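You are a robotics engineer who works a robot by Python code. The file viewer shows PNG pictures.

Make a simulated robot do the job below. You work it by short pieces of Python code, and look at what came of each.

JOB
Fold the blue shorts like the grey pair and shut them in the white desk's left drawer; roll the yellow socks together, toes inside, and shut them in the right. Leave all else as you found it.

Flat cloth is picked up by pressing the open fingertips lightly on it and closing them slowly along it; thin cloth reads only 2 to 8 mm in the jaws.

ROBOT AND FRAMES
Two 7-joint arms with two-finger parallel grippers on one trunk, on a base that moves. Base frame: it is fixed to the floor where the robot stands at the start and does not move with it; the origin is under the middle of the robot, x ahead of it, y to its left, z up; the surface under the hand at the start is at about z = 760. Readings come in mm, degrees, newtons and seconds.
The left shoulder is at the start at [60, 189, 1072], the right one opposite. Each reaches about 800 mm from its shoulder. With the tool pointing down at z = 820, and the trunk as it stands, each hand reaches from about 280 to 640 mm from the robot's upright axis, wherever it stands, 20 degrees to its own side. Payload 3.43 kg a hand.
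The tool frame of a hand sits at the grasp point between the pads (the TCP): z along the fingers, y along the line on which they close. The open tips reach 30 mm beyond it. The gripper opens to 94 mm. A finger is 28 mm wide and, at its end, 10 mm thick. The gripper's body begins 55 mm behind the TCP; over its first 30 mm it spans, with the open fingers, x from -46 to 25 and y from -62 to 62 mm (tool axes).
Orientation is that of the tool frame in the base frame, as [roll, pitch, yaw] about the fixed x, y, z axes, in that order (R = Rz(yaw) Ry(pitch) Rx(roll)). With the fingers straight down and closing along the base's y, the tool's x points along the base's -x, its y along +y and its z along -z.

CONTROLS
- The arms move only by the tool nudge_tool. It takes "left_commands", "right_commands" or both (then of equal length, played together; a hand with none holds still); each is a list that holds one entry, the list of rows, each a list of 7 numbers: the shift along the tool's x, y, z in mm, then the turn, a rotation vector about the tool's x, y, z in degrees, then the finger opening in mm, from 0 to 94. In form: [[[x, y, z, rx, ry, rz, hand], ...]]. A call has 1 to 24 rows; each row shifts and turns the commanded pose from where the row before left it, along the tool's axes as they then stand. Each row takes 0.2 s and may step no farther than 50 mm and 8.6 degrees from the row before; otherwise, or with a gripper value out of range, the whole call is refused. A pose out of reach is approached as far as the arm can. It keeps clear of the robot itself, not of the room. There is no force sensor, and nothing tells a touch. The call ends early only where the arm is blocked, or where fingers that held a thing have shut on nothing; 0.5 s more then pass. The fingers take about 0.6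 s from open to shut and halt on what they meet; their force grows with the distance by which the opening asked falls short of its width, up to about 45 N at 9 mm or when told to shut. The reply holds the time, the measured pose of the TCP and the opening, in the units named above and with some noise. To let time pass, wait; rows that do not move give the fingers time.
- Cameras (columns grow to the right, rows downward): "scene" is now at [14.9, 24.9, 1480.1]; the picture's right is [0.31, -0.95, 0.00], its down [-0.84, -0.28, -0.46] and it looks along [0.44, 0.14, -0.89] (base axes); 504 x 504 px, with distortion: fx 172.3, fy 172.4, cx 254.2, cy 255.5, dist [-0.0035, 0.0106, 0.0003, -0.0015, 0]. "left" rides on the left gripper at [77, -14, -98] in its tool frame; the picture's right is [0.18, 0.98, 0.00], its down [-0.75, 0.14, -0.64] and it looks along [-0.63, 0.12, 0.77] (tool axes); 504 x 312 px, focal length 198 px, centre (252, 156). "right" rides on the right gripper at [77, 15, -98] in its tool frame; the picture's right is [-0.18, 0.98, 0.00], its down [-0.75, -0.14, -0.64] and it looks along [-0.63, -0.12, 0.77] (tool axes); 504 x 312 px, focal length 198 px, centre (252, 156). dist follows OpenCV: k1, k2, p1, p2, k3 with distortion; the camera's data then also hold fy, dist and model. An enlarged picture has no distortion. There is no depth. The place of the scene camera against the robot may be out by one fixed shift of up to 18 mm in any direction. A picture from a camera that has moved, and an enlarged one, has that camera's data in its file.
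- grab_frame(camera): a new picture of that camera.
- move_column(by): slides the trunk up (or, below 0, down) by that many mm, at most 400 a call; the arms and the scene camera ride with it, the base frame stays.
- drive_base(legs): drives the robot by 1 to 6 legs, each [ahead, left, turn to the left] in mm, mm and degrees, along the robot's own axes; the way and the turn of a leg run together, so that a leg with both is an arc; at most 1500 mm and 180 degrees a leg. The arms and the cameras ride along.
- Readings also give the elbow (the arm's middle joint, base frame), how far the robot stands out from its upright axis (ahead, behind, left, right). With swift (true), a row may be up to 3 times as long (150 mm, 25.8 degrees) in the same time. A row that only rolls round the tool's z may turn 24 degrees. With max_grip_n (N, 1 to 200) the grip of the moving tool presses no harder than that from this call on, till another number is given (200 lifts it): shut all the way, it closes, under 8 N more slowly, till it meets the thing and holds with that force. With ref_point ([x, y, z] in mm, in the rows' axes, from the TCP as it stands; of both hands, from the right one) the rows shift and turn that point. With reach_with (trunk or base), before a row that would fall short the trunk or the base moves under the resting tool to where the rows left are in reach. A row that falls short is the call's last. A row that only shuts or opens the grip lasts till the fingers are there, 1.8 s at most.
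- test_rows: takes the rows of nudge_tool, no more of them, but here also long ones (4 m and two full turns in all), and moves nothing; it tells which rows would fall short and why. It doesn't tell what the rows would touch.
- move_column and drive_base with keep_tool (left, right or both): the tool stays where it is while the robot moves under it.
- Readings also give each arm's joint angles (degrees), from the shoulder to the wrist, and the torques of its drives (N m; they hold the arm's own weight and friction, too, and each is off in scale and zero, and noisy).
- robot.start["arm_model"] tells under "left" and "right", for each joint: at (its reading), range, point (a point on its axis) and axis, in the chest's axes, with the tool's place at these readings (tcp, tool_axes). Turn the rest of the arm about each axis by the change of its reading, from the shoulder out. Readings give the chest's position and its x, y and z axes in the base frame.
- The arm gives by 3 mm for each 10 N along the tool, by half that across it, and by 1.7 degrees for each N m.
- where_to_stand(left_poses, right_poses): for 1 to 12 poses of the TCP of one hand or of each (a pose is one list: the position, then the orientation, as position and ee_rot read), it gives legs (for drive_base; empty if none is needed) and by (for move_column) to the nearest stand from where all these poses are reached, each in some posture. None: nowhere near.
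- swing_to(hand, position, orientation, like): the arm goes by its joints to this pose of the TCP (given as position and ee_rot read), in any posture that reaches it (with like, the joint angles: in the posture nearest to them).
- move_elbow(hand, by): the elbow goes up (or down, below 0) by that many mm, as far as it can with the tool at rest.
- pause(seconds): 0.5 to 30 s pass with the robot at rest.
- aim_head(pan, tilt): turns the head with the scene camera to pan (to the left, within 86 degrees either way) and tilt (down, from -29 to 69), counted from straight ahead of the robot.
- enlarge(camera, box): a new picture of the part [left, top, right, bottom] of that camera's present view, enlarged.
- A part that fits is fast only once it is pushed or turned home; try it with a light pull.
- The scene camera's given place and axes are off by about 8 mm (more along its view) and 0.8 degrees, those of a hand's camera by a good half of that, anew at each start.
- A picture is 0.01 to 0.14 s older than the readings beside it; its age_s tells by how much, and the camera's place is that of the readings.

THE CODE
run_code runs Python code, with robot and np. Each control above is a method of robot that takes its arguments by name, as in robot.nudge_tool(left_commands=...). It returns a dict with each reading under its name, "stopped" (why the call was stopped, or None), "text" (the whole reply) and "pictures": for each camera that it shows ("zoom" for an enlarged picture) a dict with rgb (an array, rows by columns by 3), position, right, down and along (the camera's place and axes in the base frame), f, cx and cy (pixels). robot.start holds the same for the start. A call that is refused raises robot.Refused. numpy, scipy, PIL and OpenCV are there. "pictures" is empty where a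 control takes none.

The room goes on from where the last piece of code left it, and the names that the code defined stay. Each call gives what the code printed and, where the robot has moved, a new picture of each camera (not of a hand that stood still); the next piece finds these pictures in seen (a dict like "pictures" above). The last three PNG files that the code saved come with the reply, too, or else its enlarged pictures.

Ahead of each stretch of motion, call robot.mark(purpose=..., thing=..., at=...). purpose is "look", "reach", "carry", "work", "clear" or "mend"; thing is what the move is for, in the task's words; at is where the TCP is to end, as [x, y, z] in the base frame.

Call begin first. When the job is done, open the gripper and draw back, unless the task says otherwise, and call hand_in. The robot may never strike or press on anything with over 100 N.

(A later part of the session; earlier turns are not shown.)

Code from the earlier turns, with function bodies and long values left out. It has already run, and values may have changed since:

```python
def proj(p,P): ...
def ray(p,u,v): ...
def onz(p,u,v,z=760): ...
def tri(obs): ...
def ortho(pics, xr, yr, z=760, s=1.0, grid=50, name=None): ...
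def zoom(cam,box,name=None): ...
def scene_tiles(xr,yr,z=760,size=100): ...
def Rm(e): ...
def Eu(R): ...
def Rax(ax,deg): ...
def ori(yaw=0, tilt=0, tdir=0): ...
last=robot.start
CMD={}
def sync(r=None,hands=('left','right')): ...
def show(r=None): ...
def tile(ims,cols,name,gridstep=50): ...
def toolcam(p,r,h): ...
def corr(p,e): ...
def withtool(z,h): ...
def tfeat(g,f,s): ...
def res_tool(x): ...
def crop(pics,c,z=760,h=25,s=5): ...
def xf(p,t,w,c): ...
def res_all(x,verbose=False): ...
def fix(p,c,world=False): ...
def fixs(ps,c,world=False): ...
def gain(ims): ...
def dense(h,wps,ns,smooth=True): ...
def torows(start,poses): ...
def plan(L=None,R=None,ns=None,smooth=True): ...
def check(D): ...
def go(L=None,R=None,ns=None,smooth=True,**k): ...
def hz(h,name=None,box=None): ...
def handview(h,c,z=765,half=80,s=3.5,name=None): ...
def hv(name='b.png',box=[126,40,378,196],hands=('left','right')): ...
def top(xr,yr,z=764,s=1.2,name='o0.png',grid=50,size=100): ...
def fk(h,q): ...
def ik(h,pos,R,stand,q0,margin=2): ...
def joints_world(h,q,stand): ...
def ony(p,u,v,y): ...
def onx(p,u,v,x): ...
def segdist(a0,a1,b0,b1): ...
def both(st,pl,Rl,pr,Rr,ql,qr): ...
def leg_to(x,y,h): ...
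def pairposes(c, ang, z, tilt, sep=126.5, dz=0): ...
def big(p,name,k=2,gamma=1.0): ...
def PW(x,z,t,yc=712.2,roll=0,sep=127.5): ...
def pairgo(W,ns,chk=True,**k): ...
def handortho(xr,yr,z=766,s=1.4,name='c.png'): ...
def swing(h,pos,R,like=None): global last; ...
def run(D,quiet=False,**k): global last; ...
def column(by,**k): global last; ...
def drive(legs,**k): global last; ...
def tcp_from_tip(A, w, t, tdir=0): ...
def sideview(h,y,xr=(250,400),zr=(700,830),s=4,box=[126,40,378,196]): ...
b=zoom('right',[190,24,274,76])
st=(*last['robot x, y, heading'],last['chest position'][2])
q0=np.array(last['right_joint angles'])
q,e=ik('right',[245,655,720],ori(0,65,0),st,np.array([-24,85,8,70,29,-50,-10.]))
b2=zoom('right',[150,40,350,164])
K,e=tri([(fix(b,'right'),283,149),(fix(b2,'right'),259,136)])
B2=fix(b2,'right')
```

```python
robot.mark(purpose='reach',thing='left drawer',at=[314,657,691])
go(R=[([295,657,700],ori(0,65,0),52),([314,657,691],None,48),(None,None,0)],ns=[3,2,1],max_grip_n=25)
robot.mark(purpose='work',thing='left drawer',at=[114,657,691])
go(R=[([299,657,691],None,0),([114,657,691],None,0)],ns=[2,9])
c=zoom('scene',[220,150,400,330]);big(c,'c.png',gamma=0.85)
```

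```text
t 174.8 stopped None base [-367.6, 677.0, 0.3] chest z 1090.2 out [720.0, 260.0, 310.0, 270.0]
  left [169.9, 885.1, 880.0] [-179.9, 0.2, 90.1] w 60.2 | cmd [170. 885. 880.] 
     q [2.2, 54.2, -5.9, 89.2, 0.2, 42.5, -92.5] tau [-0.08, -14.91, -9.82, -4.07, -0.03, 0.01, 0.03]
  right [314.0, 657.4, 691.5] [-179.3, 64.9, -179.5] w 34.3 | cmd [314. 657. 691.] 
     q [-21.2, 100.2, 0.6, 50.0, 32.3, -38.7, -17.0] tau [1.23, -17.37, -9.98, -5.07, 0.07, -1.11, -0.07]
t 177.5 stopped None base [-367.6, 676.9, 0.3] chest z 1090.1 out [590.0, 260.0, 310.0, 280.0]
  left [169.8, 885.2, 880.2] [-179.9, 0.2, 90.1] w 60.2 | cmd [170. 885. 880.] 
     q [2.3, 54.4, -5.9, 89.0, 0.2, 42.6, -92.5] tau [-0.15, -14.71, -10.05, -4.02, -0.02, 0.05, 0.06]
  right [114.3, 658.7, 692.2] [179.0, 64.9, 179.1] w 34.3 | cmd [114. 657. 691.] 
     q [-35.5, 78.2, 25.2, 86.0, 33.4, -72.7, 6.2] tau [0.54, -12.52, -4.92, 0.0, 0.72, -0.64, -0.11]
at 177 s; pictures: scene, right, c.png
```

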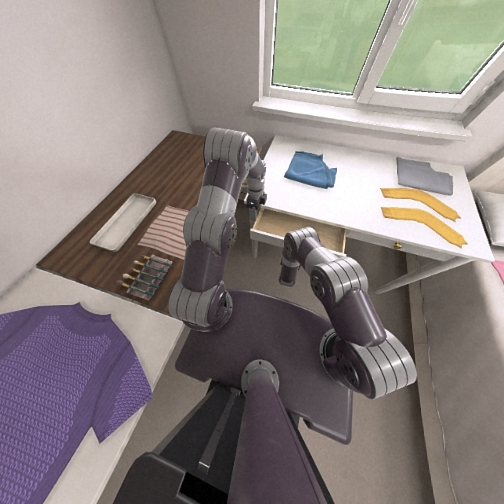

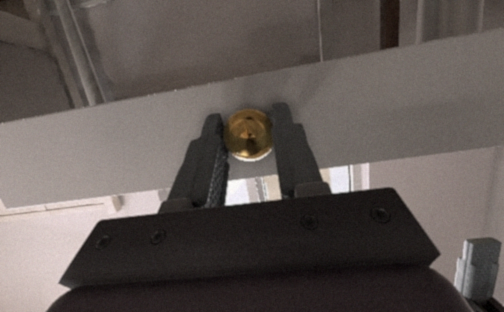

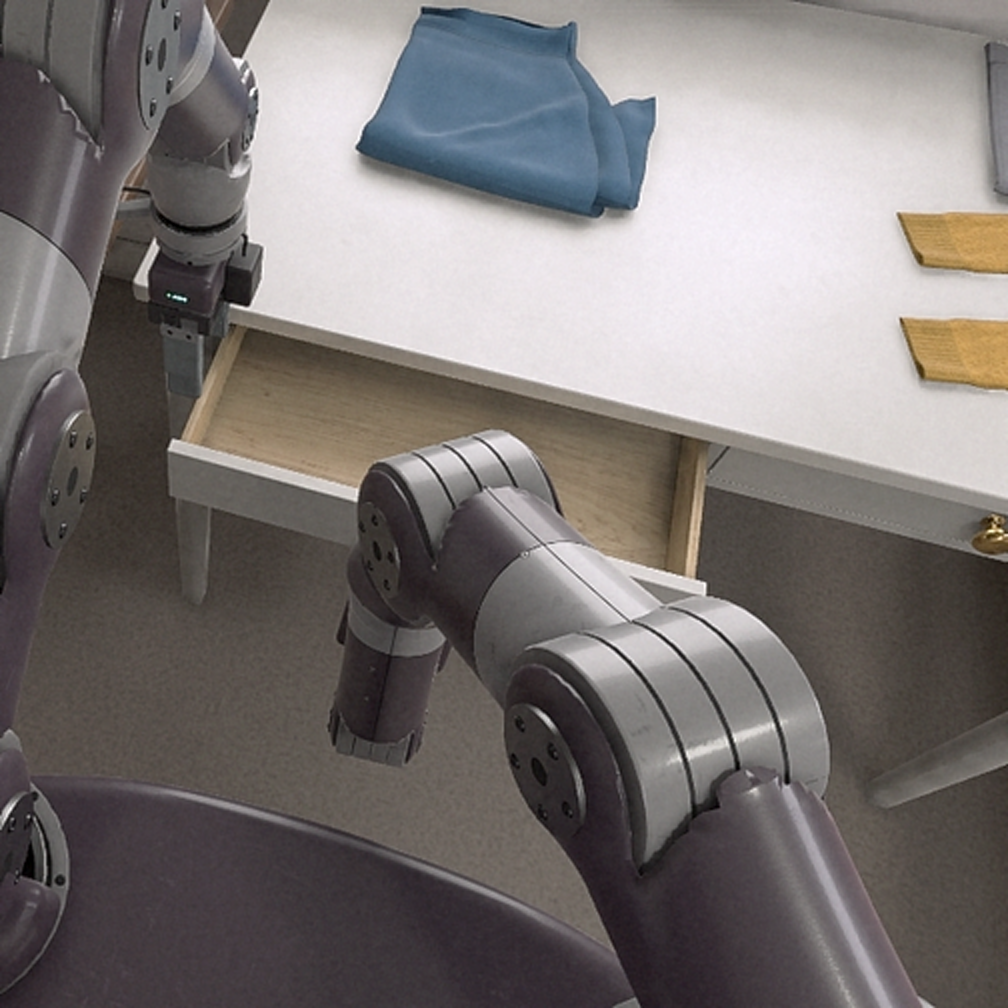

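```python
go(R=[([44,658,691],None,0)],ns=[5])
go(R=[([4,658,691],None,0)],ns=[4])
a=zoom('right',[150,60,350,184],'a.png')
```

```text
t 178.8 stopped None base [-367.6, 676.9, 0.3] chest z 1090.2 out [590.0, 260.0, 310.0, 280.0]
  left [170.2, 885.4, 879.9] [-179.9, 0.2, 90.1] w 60.2 | cmd [170. 885. 880.] 
     q [2.3, 54.5, -6.0, 89.0, 0.2, 42.6, -92.5] tau [-0.22, -14.7, -9.65, -4.35, -0.06, 0.06, 0.05]
  right [45.6, 659.0, 692.0] [179.4, 65.2, 179.3] w 34.3 | cmd [ 44. 658. 691.] 
     q [-45.5, 79.0, 26.7, 94.3, 41.3, -79.9, 14.7] tau [-1.65, -10.26, -3.27, 1.69, -0.2, -0.16, -0.1]
t 180.0 stopped None base [-367.6, 677.0, 0.3] chest z 1090.0 out [590.0, 260.0, 310.0, 280.0]
  left [170.2, 885.6, 879.8] [-179.9, 0.2, 90.1] w 60.2 | cmd [170. 885. 880.] 
     q [2.3, 54.5, -6.0, 89.0, 0.2, 42.6, -92.5] tau [-0.59, -15.29, -9.65, -3.63, -0.07, -0.01, 0.03]
  right [4.8, 659.2, 692.1] [179.7, 65.1, 179.5] w 34.3 | cmd [  4. 658. 691.] 
     q [-53.4, 78.7, 29.6, 96.5, 47.8, -81.1, 20.3] tau [0.07, -10.63, -3.69, 1.43, 0.5, -0.78, -0.14]
at 180 s; pictures: scene, right, a.png
```

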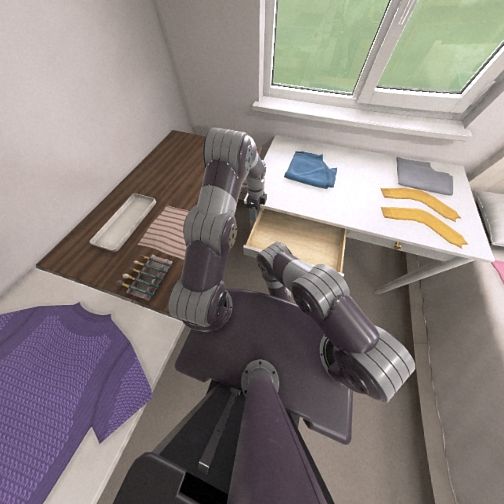

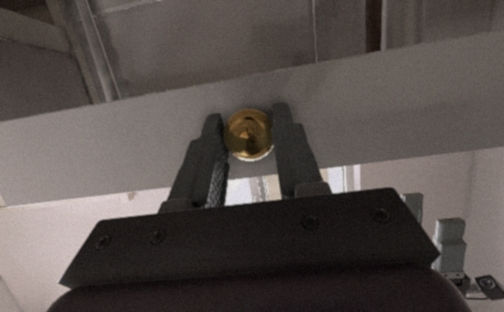

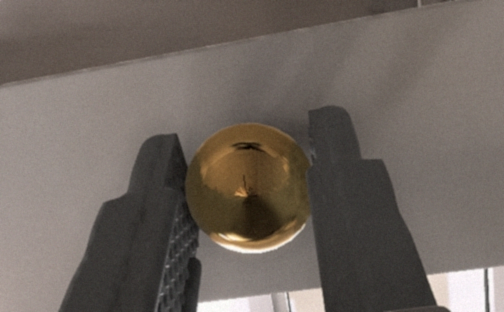

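```python
drive([[-120,0,0]],keep_tool='right')
p=CMD['right'][0].copy()
go(R=[(p+[-40,0,0],None,0)],ns=[4])
if last['right_position'][0]-CMD['right'][0][0]<3 and last['right_width']>33:
    go(R=[(p+[-80,0,0],None,0)],ns=[4])
a=zoom('right',[150,60,350,184],'a.png')
c=zoom('scene',[220,150,400,330]);big(c,'c.png',gamma=0.85)
```

```text
t 183.0 stopped None base [-491.1, 674.7, -0.0] chest z 1090.3 out [590.0, 250.0, 310.0, 280.0]
  left [49.6, 884.2, 879.9] [-179.9, 0.2, 90.0] w 60.2 | cmd [ 49.6 884.2 879.9] 
     q [2.3, 54.5, -6.0, 89.0, 0.2, 42.5, -92.5] tau [-0.22, -15.54, -9.52, -3.2, -0.04, -0.07, 0.06]
  right [4.5, 658.6, 691.9] [-179.6, 65.2, -179.4] w 34.3 | cmd [  4.5 658.6 691.9] 
     q [-34.5, 79.9, 22.0, 86.2, 32.7, -72.1, 4.7] tau [-0.79, -11.37, -4.0, 0.31, 0.44, -0.43, 0.19]
t 184.1 stopped None base [-491.0, 674.8, -0.0] chest z 1090.3 out [590.0, 250.0, 310.0, 280.0]
  left [49.6, 884.4, 880.0] [-179.9, 0.2, 90.0] w 60.2 | cmd [ 49.6 884.2 879.9] 
     q [2.3, 54.4, -6.0, 89.1, 0.2, 42.5, -92.5] tau [-0.24, -14.84, -9.72, -4.15, -0.04, -0.02, 0.05]
  right [-34.7, 658.5, 691.7] [-179.8, 65.1, -179.6] w 34.3 | cmd [-35.5 658.6 691.9] 
     q [-39.3, 78.6, 25.5, 90.0, 36.2, -76.4, 9.1] tau [-0.48, -12.25, -5.03, -0.32, 0.47, -0.87, -0.07]
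t 185.2 stopped None base [-491.0, 674.7, -0.0] chest z 1090.3 out [590.0, 250.0, 310.0, 280.0]
  left [49.7, 884.5, 879.9] [-179.9, 0.2, 90.0] w 60.2 | cmd [ 49.6 884.2 879.9] 
     q [2.3, 54.4, -6.0, 89.1, 0.2, 42.5, -92.5] tau [-0.07, -14.31, -9.82, -4.01, -0.03, 0.03, 0.0]
  right [-74.5, 658.7, 692.0] [-179.8, 65.1, -179.8] w 34.3 | cmd [-75.5 658.6 691.9] 
     q [-45.4, 77.8, 28.8, 92.8, 41.1, -79.5, 13.9] tau [-0.35, -11.74, -3.62, 1.03, 0.75, -0.9, 0.01]
at 185 s; pictures: scene, right, left, a.png, c.png
```

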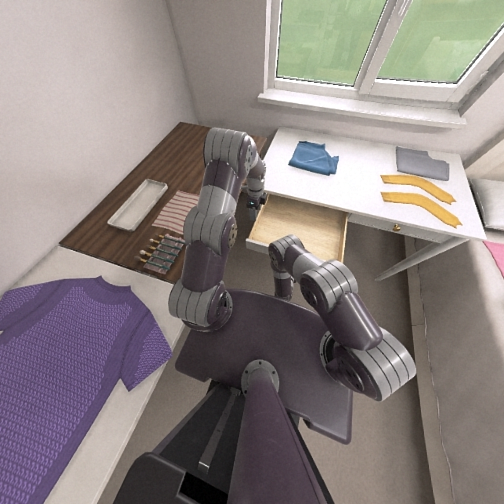

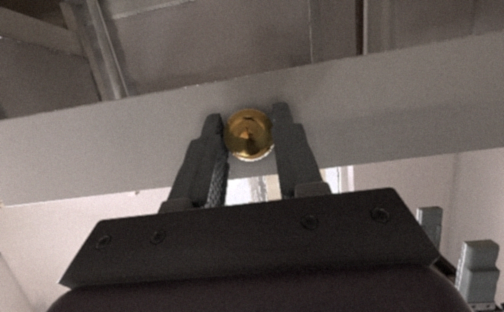

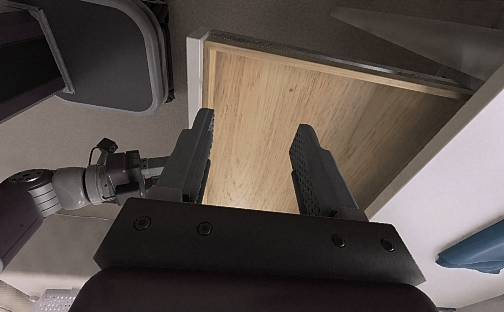

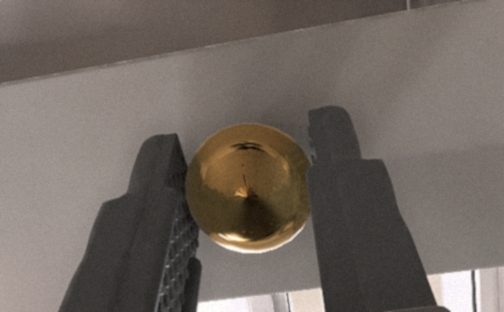

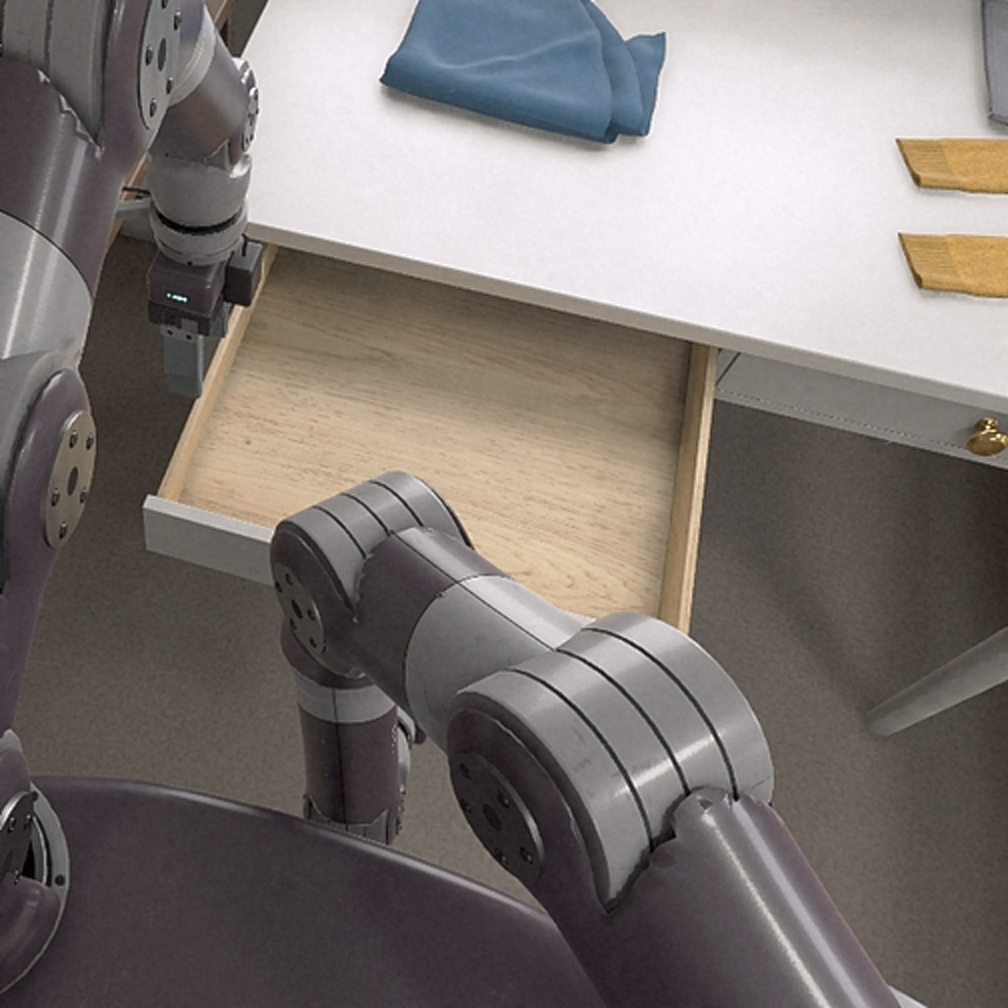

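```python
a=zoom('left',[170,20,290,94]);big(a,'a.png')
a3=zoom('left',[390,50,504,121]);big(a3,'b.png')
cs=zoom('scene',[235,190,319,274]);big(cs,'c.png')
robot.mark(purpose='clear',thing='left drawer',at=[-115,640,712])
go(R=[(None,None,52),([-112,650,712],None,60)],ns=[1,3],smooth=False,quiet=True)
st=(*last['robot x, y, heading'],last['chest position'][2])
q0=np.array(last['right_joint angles'])
qT,e=ik('right',[30,605,880],ori(90,8,0),st,np.array([-15,50,0,85,-3,35,-75.]));print(np.round(qT),e)
for f in np.linspace(0,1,9):
    qq=q0+(qT-q0)*f;J=joints_world('right',qq,st);d=(J[-1]-J[-2]);d/=np.linalg.norm(d);print(J[-1].round(),(J[-1]+30*d).round())
```

```text
[-16.  46.   4.  93.  -4.  29. -71.] 0.0007488613666675868
[-112.  648.  714.] [-85. 648. 701.]
[-89. 670. 701.] [-65. 670. 684.]
[-67. 691. 700.] [-45. 693. 679.]
[-45. 707. 710.] [-26. 710. 687.]
[-24. 713. 731.] [ -9. 717. 705.]
[ -5. 707. 759.] [  7. 711. 732.]
[ 11. 686. 794.] [ 21. 690. 766.]
[ 24. 652. 834.] [ 30. 654. 805.]
[ 30. 605. 880.] [ 34. 605. 850.]
at 187 s; pictures: scene, right, a.png, b.png, c.png
```

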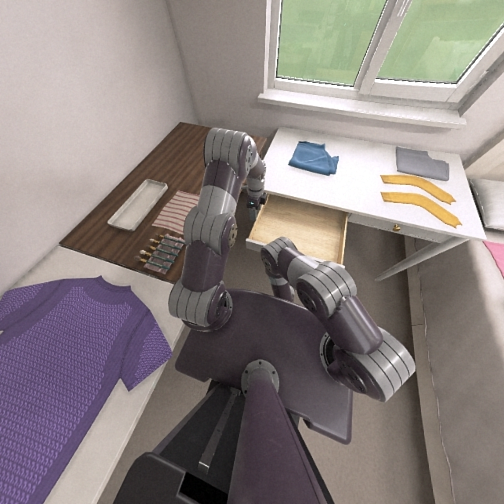

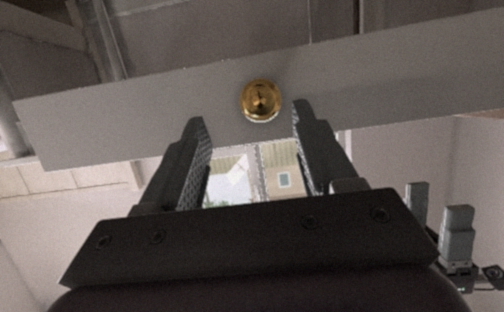

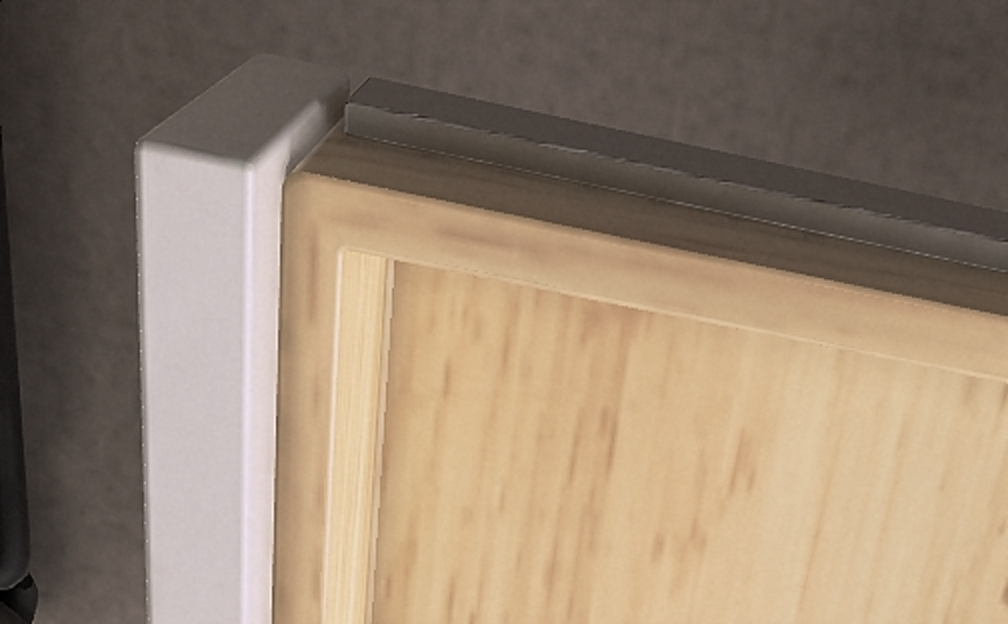

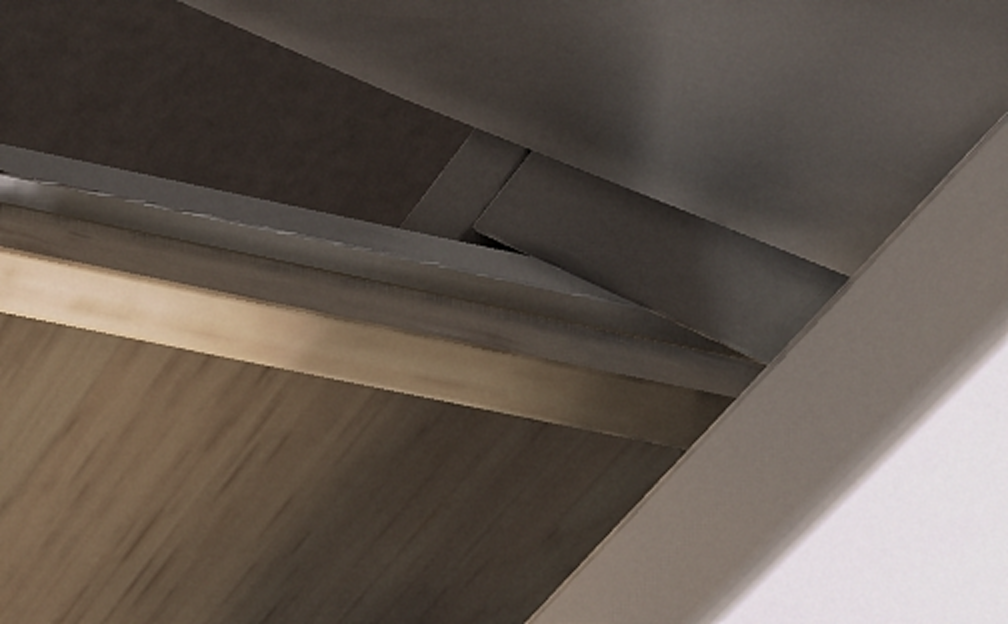

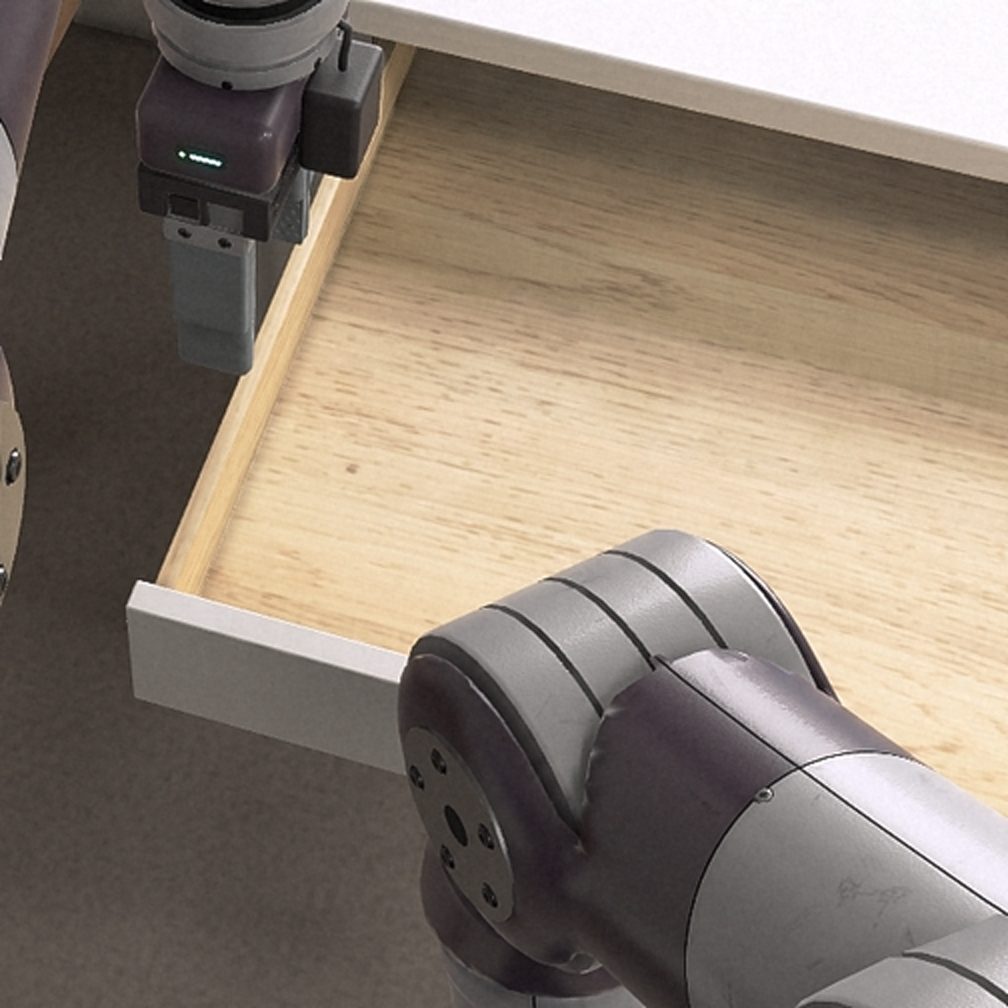

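```python
A_=fix(a,'left',True);C_=fix(cs,'scene')
P,e=tri([(A_,69,73),(C_,63,302)]);print('front top-left outer',P,e)
for z in (700,705,710,715): print(z,'wall inner top',onz(A_,171,124,z),onz(C_,100,262,z),'outer',onz(A_,250,104,z),onz(C_,92,258,z))
for z in (645,650,655,660,665): print(z,'floor front',onz(A_,196,135,z),'floor left',onz(C_,119,250,z))
robot.mark(purpose='reach',thing='blue shorts',at=[520,620,880])
go(R=[([-95,635,780],ori(0,55,0),60),([-30,600,880],ori(10,35,0),60)],ns=[3,4],quiet=True)
q0=np.array(last['right_joint angles']);print(q0)
for f in np.linspace(0,1,7):
    qq=q0+(qT-q0)*f;J=joints_world('right',qq,st);d=(J[-1]-J[-2]);d/=np.linalg.norm(d);print(J[-1].round(),(J[-1]+30*d).round())
```

```text
front top-left outer [-33.39 910.57 725.15] [np.float64(0.07780030097979618), np.float64(0.07780030097982436)]
700 wall inner top [-10.31 897.39 700.  ] [ 32.82 899.22 700.  ] outer [ 12.21 906.89 700.  ] [ 34.73 907.7  700.  ]
705 wall inner top [ -9.59 898.58 705.  ] [ 29.61 898.03 705.  ] outer [ 12.53 907.91 705.  ] [ 31.5  906.45 705.  ]
710 wall inner top [ -8.87 899.77 710.  ] [ 26.4  896.85 710.  ] outer [ 12.84 908.92 710.  ] [ 28.28 905.21 710.  ]
715 wall inner top [ -8.14 900.96 715.  ] [ 23.19 895.66 715.  ] outer [ 13.15 909.94 715.  ] [ 25.06 903.97 715.  ]
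645 floor front [ -9.25 882.33 645.  ] floor left [ 87.61 898.94 645.  ]
650 floor front [ -8.66 883.55 650.  ] floor left [ 84.29 897.83 650.  ]
655 floor front [ -8.07 884.77 655.  ] floor left [ 80.96 896.72 655.  ]
660 floor front [ -7.49 885.99 660.  ] floor left [ 77.64 895.61 660.  ]
665 floor front [ -6.9  887.21 665.  ] floor left [ 74.31 894.5  665.  ]
[-21.6  32.9  12.8 124.9  28.1 -26.4 -17.5]
[-31. 597. 881.] [-14. 597. 857.]
[-19. 615. 875.] [ -4. 617. 849.]
[ -8. 627. 871.] [  5. 630. 844.]
[  2. 631. 870.] [ 12. 635. 842.]
[ 11. 629. 871.] [ 19. 633. 842.]
[ 20. 620. 874.] [ 27. 622. 845.]
[ 30. 605. 880.] [ 34. 605. 850.]
at 189 s; pictures: scene, right
```

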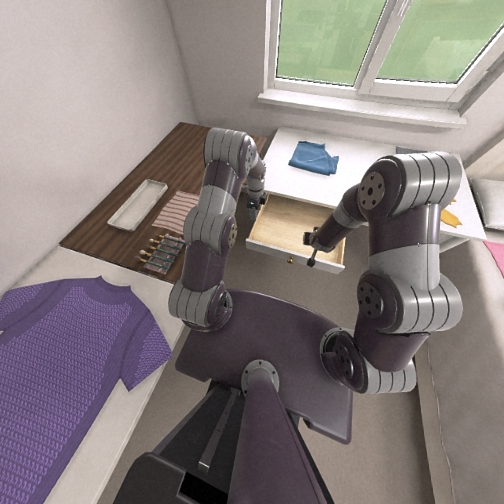

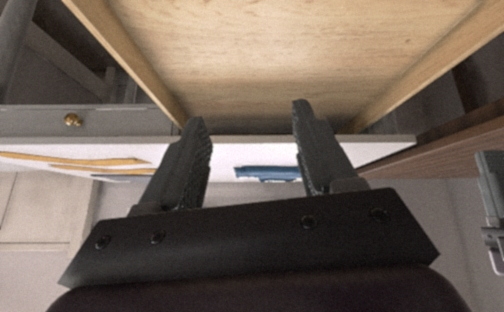

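```python
z1=zoom('right',[225,145,309,197]);Z1=fix(z1,'right',True)
swing('right',[30,605,880],ori(90,8,0),qT)
drive([leg_to(-45,690,0)])
T6=top((470,870),(470,900),s=2,z=778,name='o0.png')
big(z1,'a.png')
```

```text
t 190.8 stopped None base [-491.0, 674.7, -0.0] chest z 1090.3 out [590.0, 250.0, 310.0, 270.0]
  left [49.5, 883.9, 880.1] [-179.9, 0.2, 90.0] w 60.2 | cmd [ 49.6 884.2 879.9] 
     q [2.3, 54.4, -6.0, 89.2, 0.2, 42.5, -92.5] tau [-0.25, -15.07, -9.77, -4.33, -0.02, 0.06, 0.05]
  right [29.4, 605.0, 880.0] [-172.0, -0.1, -89.6] w 60.2 | cmd [ 29.4 605.  880. ] 
     q [-15.3, 46.7, 0.9, 95.9, -4.4, 28.7, -71.2] tau [0.25, -14.56, -9.36, -4.35, -0.09, -0.2, 0.08]
t 193.8 stopped None base [-47.0, 692.2, 0.3] chest z 1090.5 out [580.0, 260.0, 310.0, 270.0]
  left [493.4, 901.1, 881.0] [-179.9, 0.2, 90.1] w 60.2 | cmd [493.4 901.1 881. ] 
     q [2.3, 54.2, -6.0, 89.3, 0.2, 42.4, -92.5] tau [-0.18, -14.89, -9.87, -3.88, -0.08, 0.06, 0.03]
  right [474.0, 622.7, 880.3] [-171.9, 0.0, -89.7] w 60.2 | cmd [474.  622.7 880.3] 
     q [-15.3, 46.6, 0.9, 96.1, -4.4, 28.6, -71.0] tau [0.02, -14.25, -9.59, -4.77, 0.03, -0.19, 0.04]
at 194 s; pictures: scene, right, left, o0.png, a.png
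```

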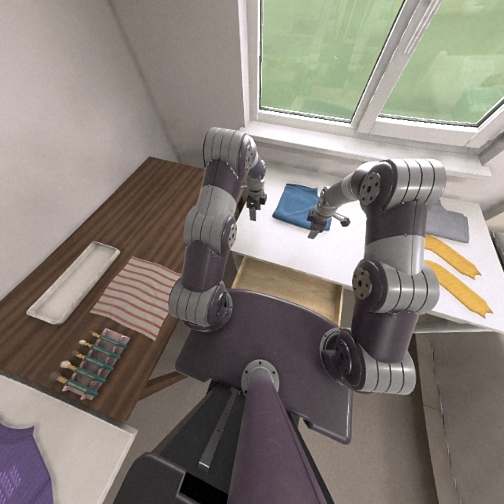

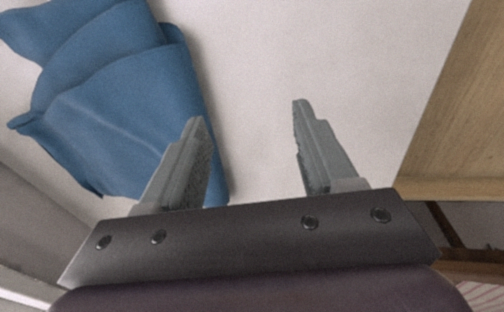

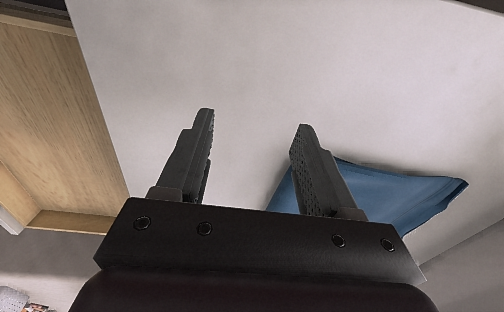

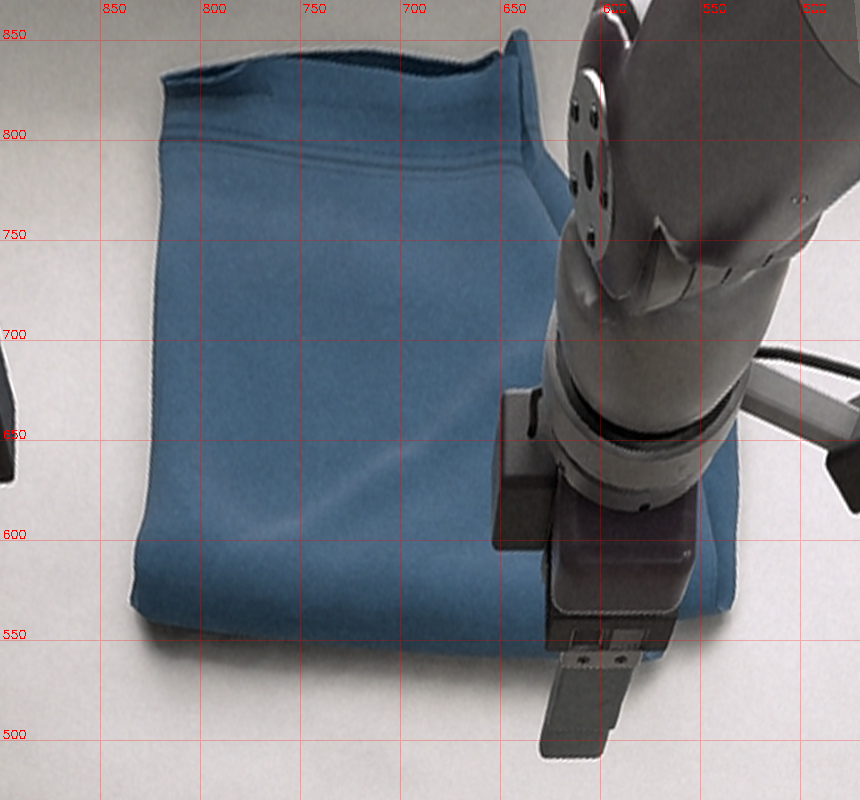

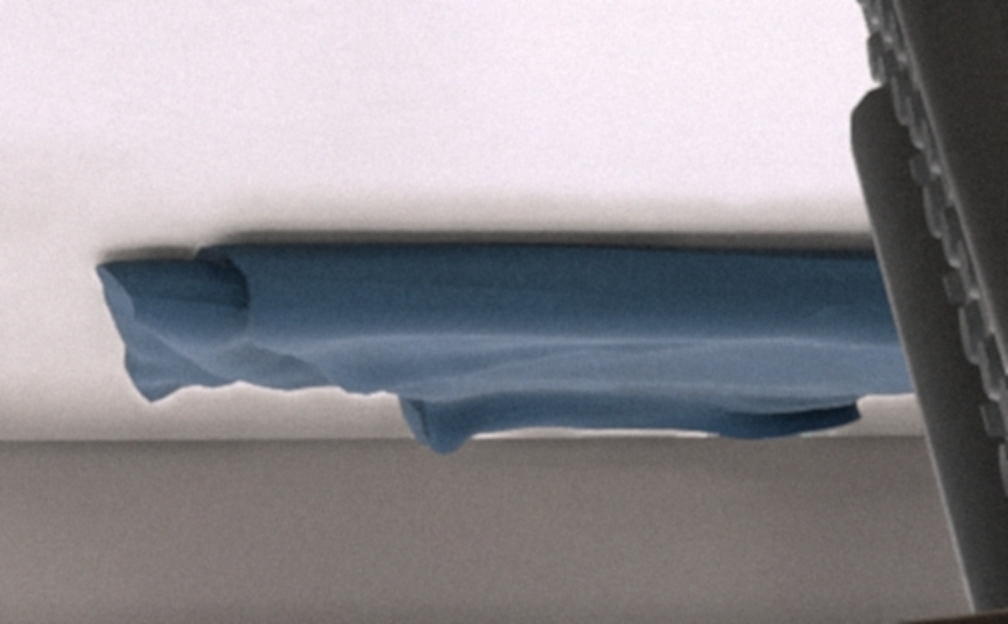

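```python
robot.mark(purpose='reach',thing='blue shorts',at=[580,807,797])
pl=tcp_from_tip([556,807,761.5],66,12);pr=tcp_from_tip([535,605,761],70,12);print(pl,pr)
D=plan(L=[(pl+[-8,0,42],ori(-90,12,0),66)],R=[(pr+[-8,0,42],ori(90,12,0),70)],ns=[5])
check(plan(L=[(pl+[-8,0,42],ori(-90,12,0),66),(pl,None,None)],R=[(pr+[-8,0,42],ori(90,12,0),70),(pr,None,None)],ns=[5,3]))
run(D)
a,pa=handview('left',(580,800),z=775);b,pb=handview('right',(570,600),z=775)
tile([a,b],2,'a.png',0);tile([pa[1]['rgb'],pb[1]['rgb']],2,'b.png',0);
```

```text
[582.04 807.   797.71] [563.   605.   797.62]
left 8 max step 38.0 2.4
right 8 max step 24.8 0.8
every row is in reach
t 195.8 stopped None base [-47.2, 692.2, 0.3] chest z 1090.3 out [670.0, 260.0, 260.0, 270.0]
  left [575.2, 807.3, 838.3] [168.0, -0.1, 90.3] w 66.3 | cmd [574.  807.  839.7] 
     q [-8.4, 66.9, -6.7, 73.2, -3.2, 34.6, -79.1] tau [-0.14, -17.16, -10.04, -4.08, -0.04, -0.29, 0.03]
  right [556.4, 604.8, 839.3] [-168.1, 0.0, -90.0] w 71.1 | cmd [555.  605.  839.6] 
     q [-11.3, 62.0, -2.0, 76.5, -4.5, 31.7, -74.8] tau [-0.26, -17.83, -10.13, -4.49, -0.08, -0.3, 0.04]
at 196 s; pictures: scene, right, left, a.png, b.png
```

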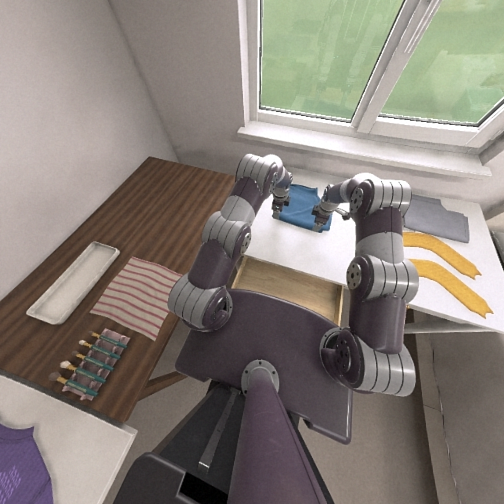

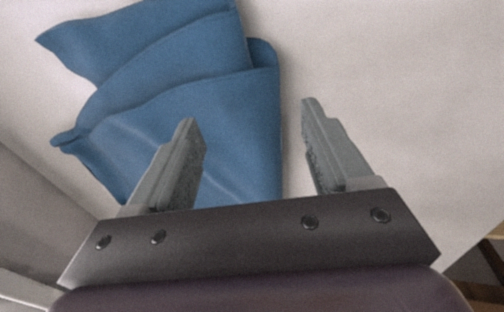

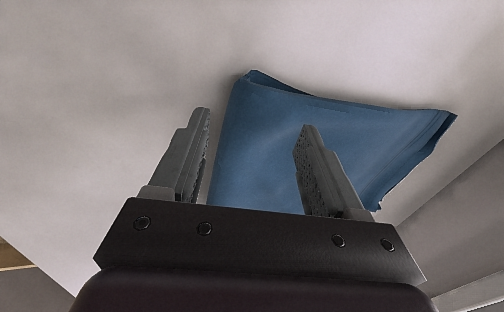

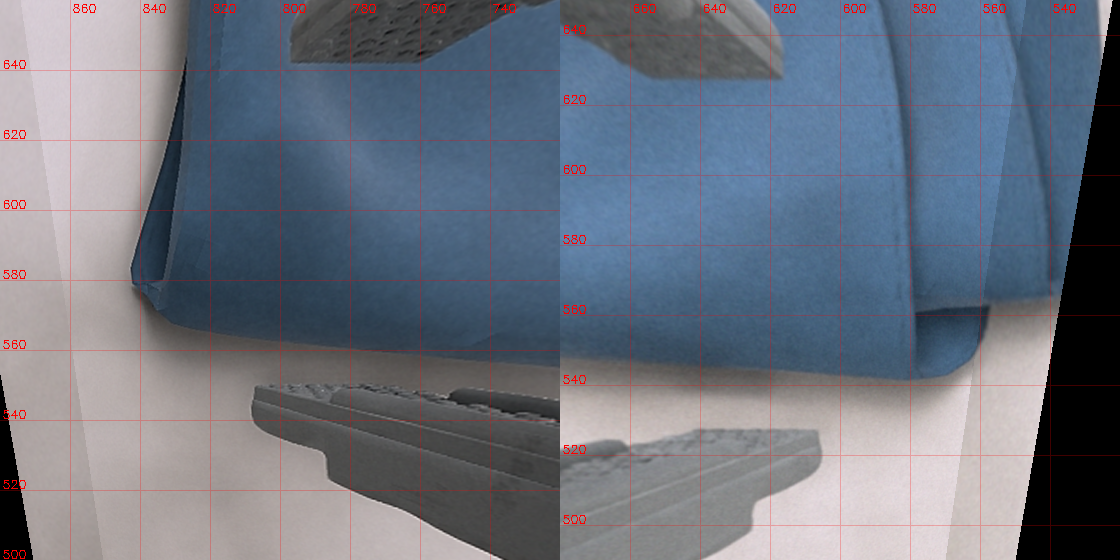

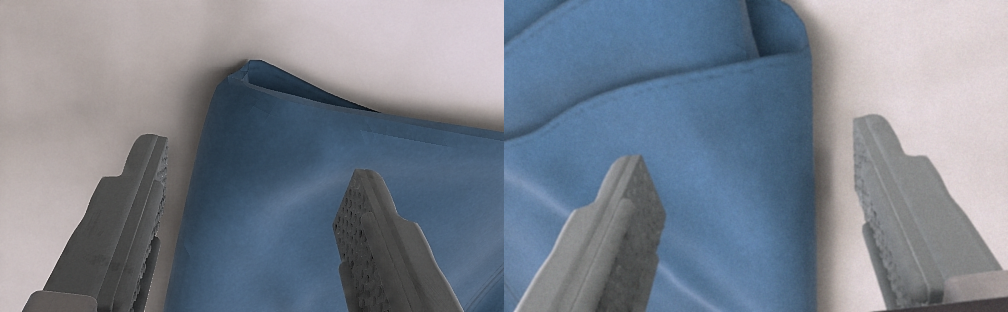

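```python
go(L=[(tcp_from_tip([556,805,772],66,12),None,66),(tcp_from_tip([558,805,761],66,12),None,66)],R=[(tcp_from_tip([535,603,772],70,12),None,70),(tcp_from_tip([537,603,760.5],70,12),None,70)],ns=[2,2])
hv('a.png')
robot.mark(purpose='work',thing='blue shorts',at=[566,805,795])
go(L=[(tcp_from_tip([564,805,762],42,18),ori(-90,18,0),42),(tcp_from_tip([570,805,764],18,26),ori(-90,26,0),18),(None,None,0)],
   R=[(tcp_from_tip([544,603,761.5],44,18),ori(90,18,0),44),(tcp_from_tip([552,603,763.5],18,26),ori(90,26,0),18),(None,None,0)],ns=[5,5,1],smooth=False,max_grip_n=15)
hv('b.png');T6=top((470,870),(470,900),s=2,z=775,name='o0.png')
```

```text
t 196.8 stopped None base [-47.2, 692.2, 0.3] chest z 1090.8 out [680.0, 260.0, 260.0, 270.0]
  left [584.6, 804.8, 799.6] [168.1, 0.0, 90.2] w 66.0 | cmd [584.  805.  797.2] 
     q [-8.5, 74.2, -6.6, 66.0, -3.1, 34.5, -79.2] tau [-0.43, -15.0, -9.07, -3.45, 0.1, -0.16, 0.01]
  right [565.2, 603.1, 799.5] [-168.2, 0.0, -90.0] w 71.1 | cmd [565.  603.  797.1] 
     q [-10.9, 69.0, -1.7, 70.2, -4.5, 30.9, -75.2] tau [-0.34, -14.92, -8.43, -4.22, -0.06, -0.29, 0.06]
t 201.4 stopped None base [-47.1, 692.2, 0.3] chest z 1090.5 out [640.0, 260.0, 260.0, 270.0]
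  left [566.3, 804.7, 797.3] [153.5, 0.0, 89.9] w 13.6 | cmd [564.9 805.  794.9] 
     q [-9.6, 59.0, 10.4, 79.5, -40.6, 6.3, -41.3] tau [1.04, -13.22, -7.85, -3.09, -0.08, 0.02, 0.11]
  right [547.2, 603.2, 794.9] [-154.4, 0.0, -90.3] w 12.9 | cmd [546.9 603.  794.4] 
     q [-12.6, 52.0, 22.6, 75.2, -48.5, 7.6, -29.9] tau [-0.04, -14.22, -8.81, -4.02, -0.21, -0.12, 0.07]
at 201 s; pictures: scene, right, left, a.png, b.png, o0.png
```

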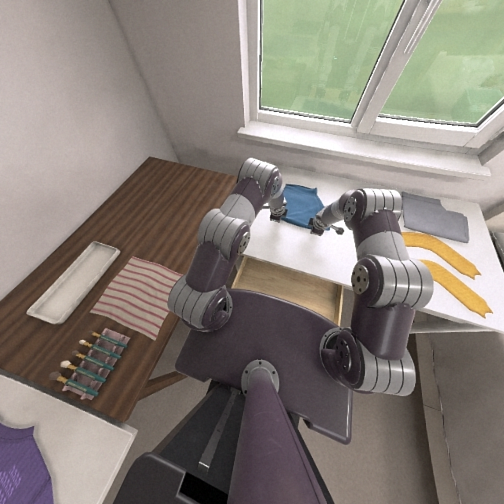

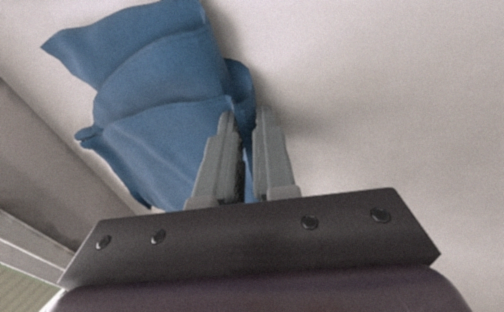

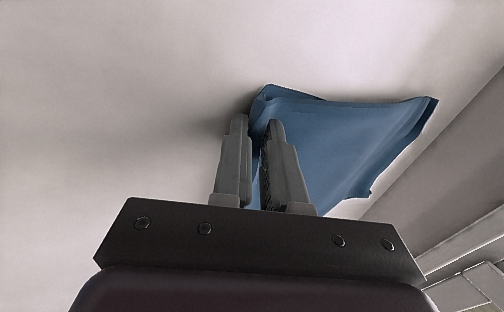

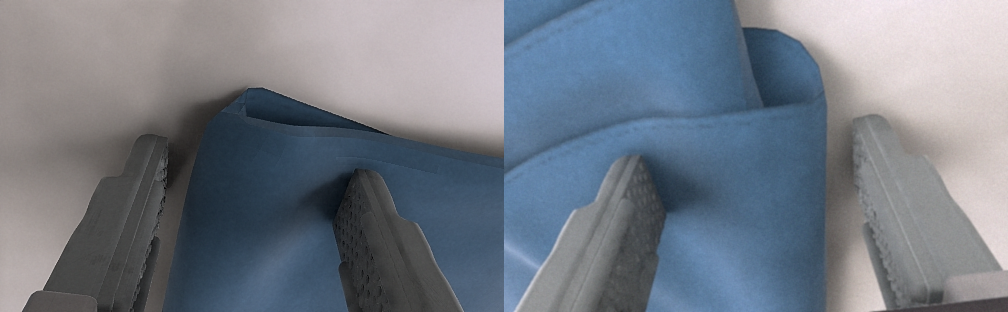

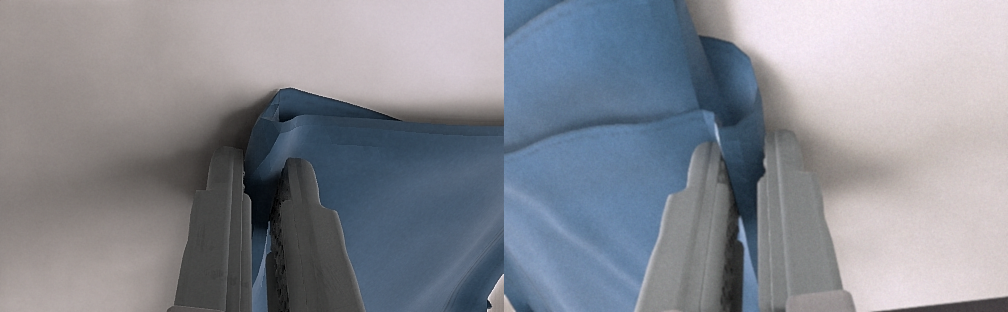

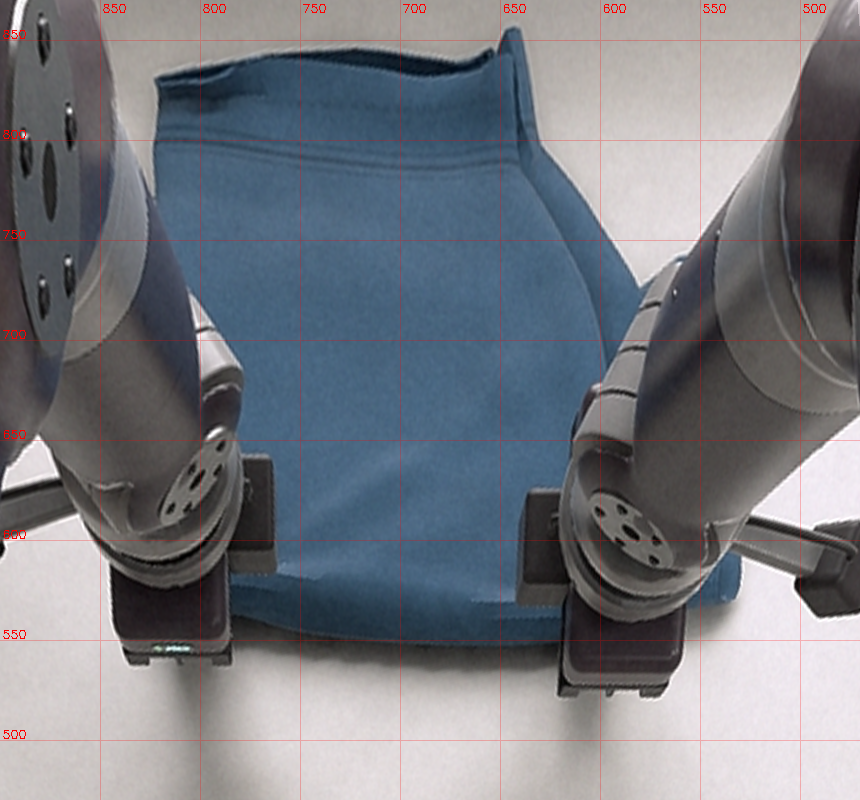

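```python
robot.mark(purpose='mend',thing='blue shorts',at=[555,805,798])
go(L=[(tcp_from_tip([556,805,766],50,22),ori(-90,22,0),50),(tcp_from_tip([548,805,774],68,8),ori(-90,8,0),68),(tcp_from_tip([548,805,763.5],68,7),ori(-90,7,0),68)],
   R=[(tcp_from_tip([537,603,766],50,22),ori(90,22,0),50),(tcp_from_tip([530,603,774],74,8),ori(90,8,0),74),(tcp_from_tip([530,603,762.5],74,7),ori(90,7,0),74)],ns=[3,3,3])
pl,pr=CMD['left'][0].copy(),CMD['right'][0].copy()
go(L=[(pl+[-30,0,0],None,None)],R=[(pr+[-30,0,0],None,None)],ns=[4])
hv('b.png',box=[0,0,504,312]);T6=top((470,870),(470,900),s=2,z=775,name='o0.png')
```

```text
t 203.6 stopped None base [-47.2, 692.2, 0.3] chest z 1090.4 out [670.0, 260.0, 260.0, 270.0]
  left [579.1, 805.2, 797.2] [172.9, 0.2, 90.3] w 68.3 | cmd [578.1 805.  797.4] 
     q [-8.2, 77.3, -9.3, 62.8, -1.3, 42.0, -80.8] tau [-0.04, -16.87, -10.41, -4.33, -0.03, -0.16, 0.03]
  right [564.8, 602.7, 796.3] [-173.3, 0.1, -90.0] w 74.1 | cmd [563.1 603.  796.8] 
     q [-10.5, 73.7, -6.1, 66.0, -1.9, 39.6, -77.9] tau [-0.43, -17.1, -10.03, -4.61, -0.12, -0.14, 0.12]
t 204.8 stopped None base [-47.1, 692.2, 0.3] chest z 1090.3 out [640.0, 260.0, 260.0, 270.0]
  left [549.5, 805.0, 796.8] [172.7, 0.2, 90.3] w 68.3 | cmd [548.1 805.  797.4] 
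     q [-8.7, 70.2, -5.8, 74.2, -1.7, 34.1, -79.9] tau [-0.1, -15.78, -10.11, -3.67, -0.02, 0.11, 0.03]
  right [534.6, 603.2, 796.9] [-173.0, 0.1, -89.9] w 74.1 | cmd [533.1 603.  796.8] 
     q [-11.2, 66.9, -2.5, 76.6, -2.4, 32.0, -76.7] tau [-0.57, -16.25, -9.03, -3.77, -0.04, 0.11, 0.09]
at 205 s; pictures: scene, right, left, b.png, o0.png
```

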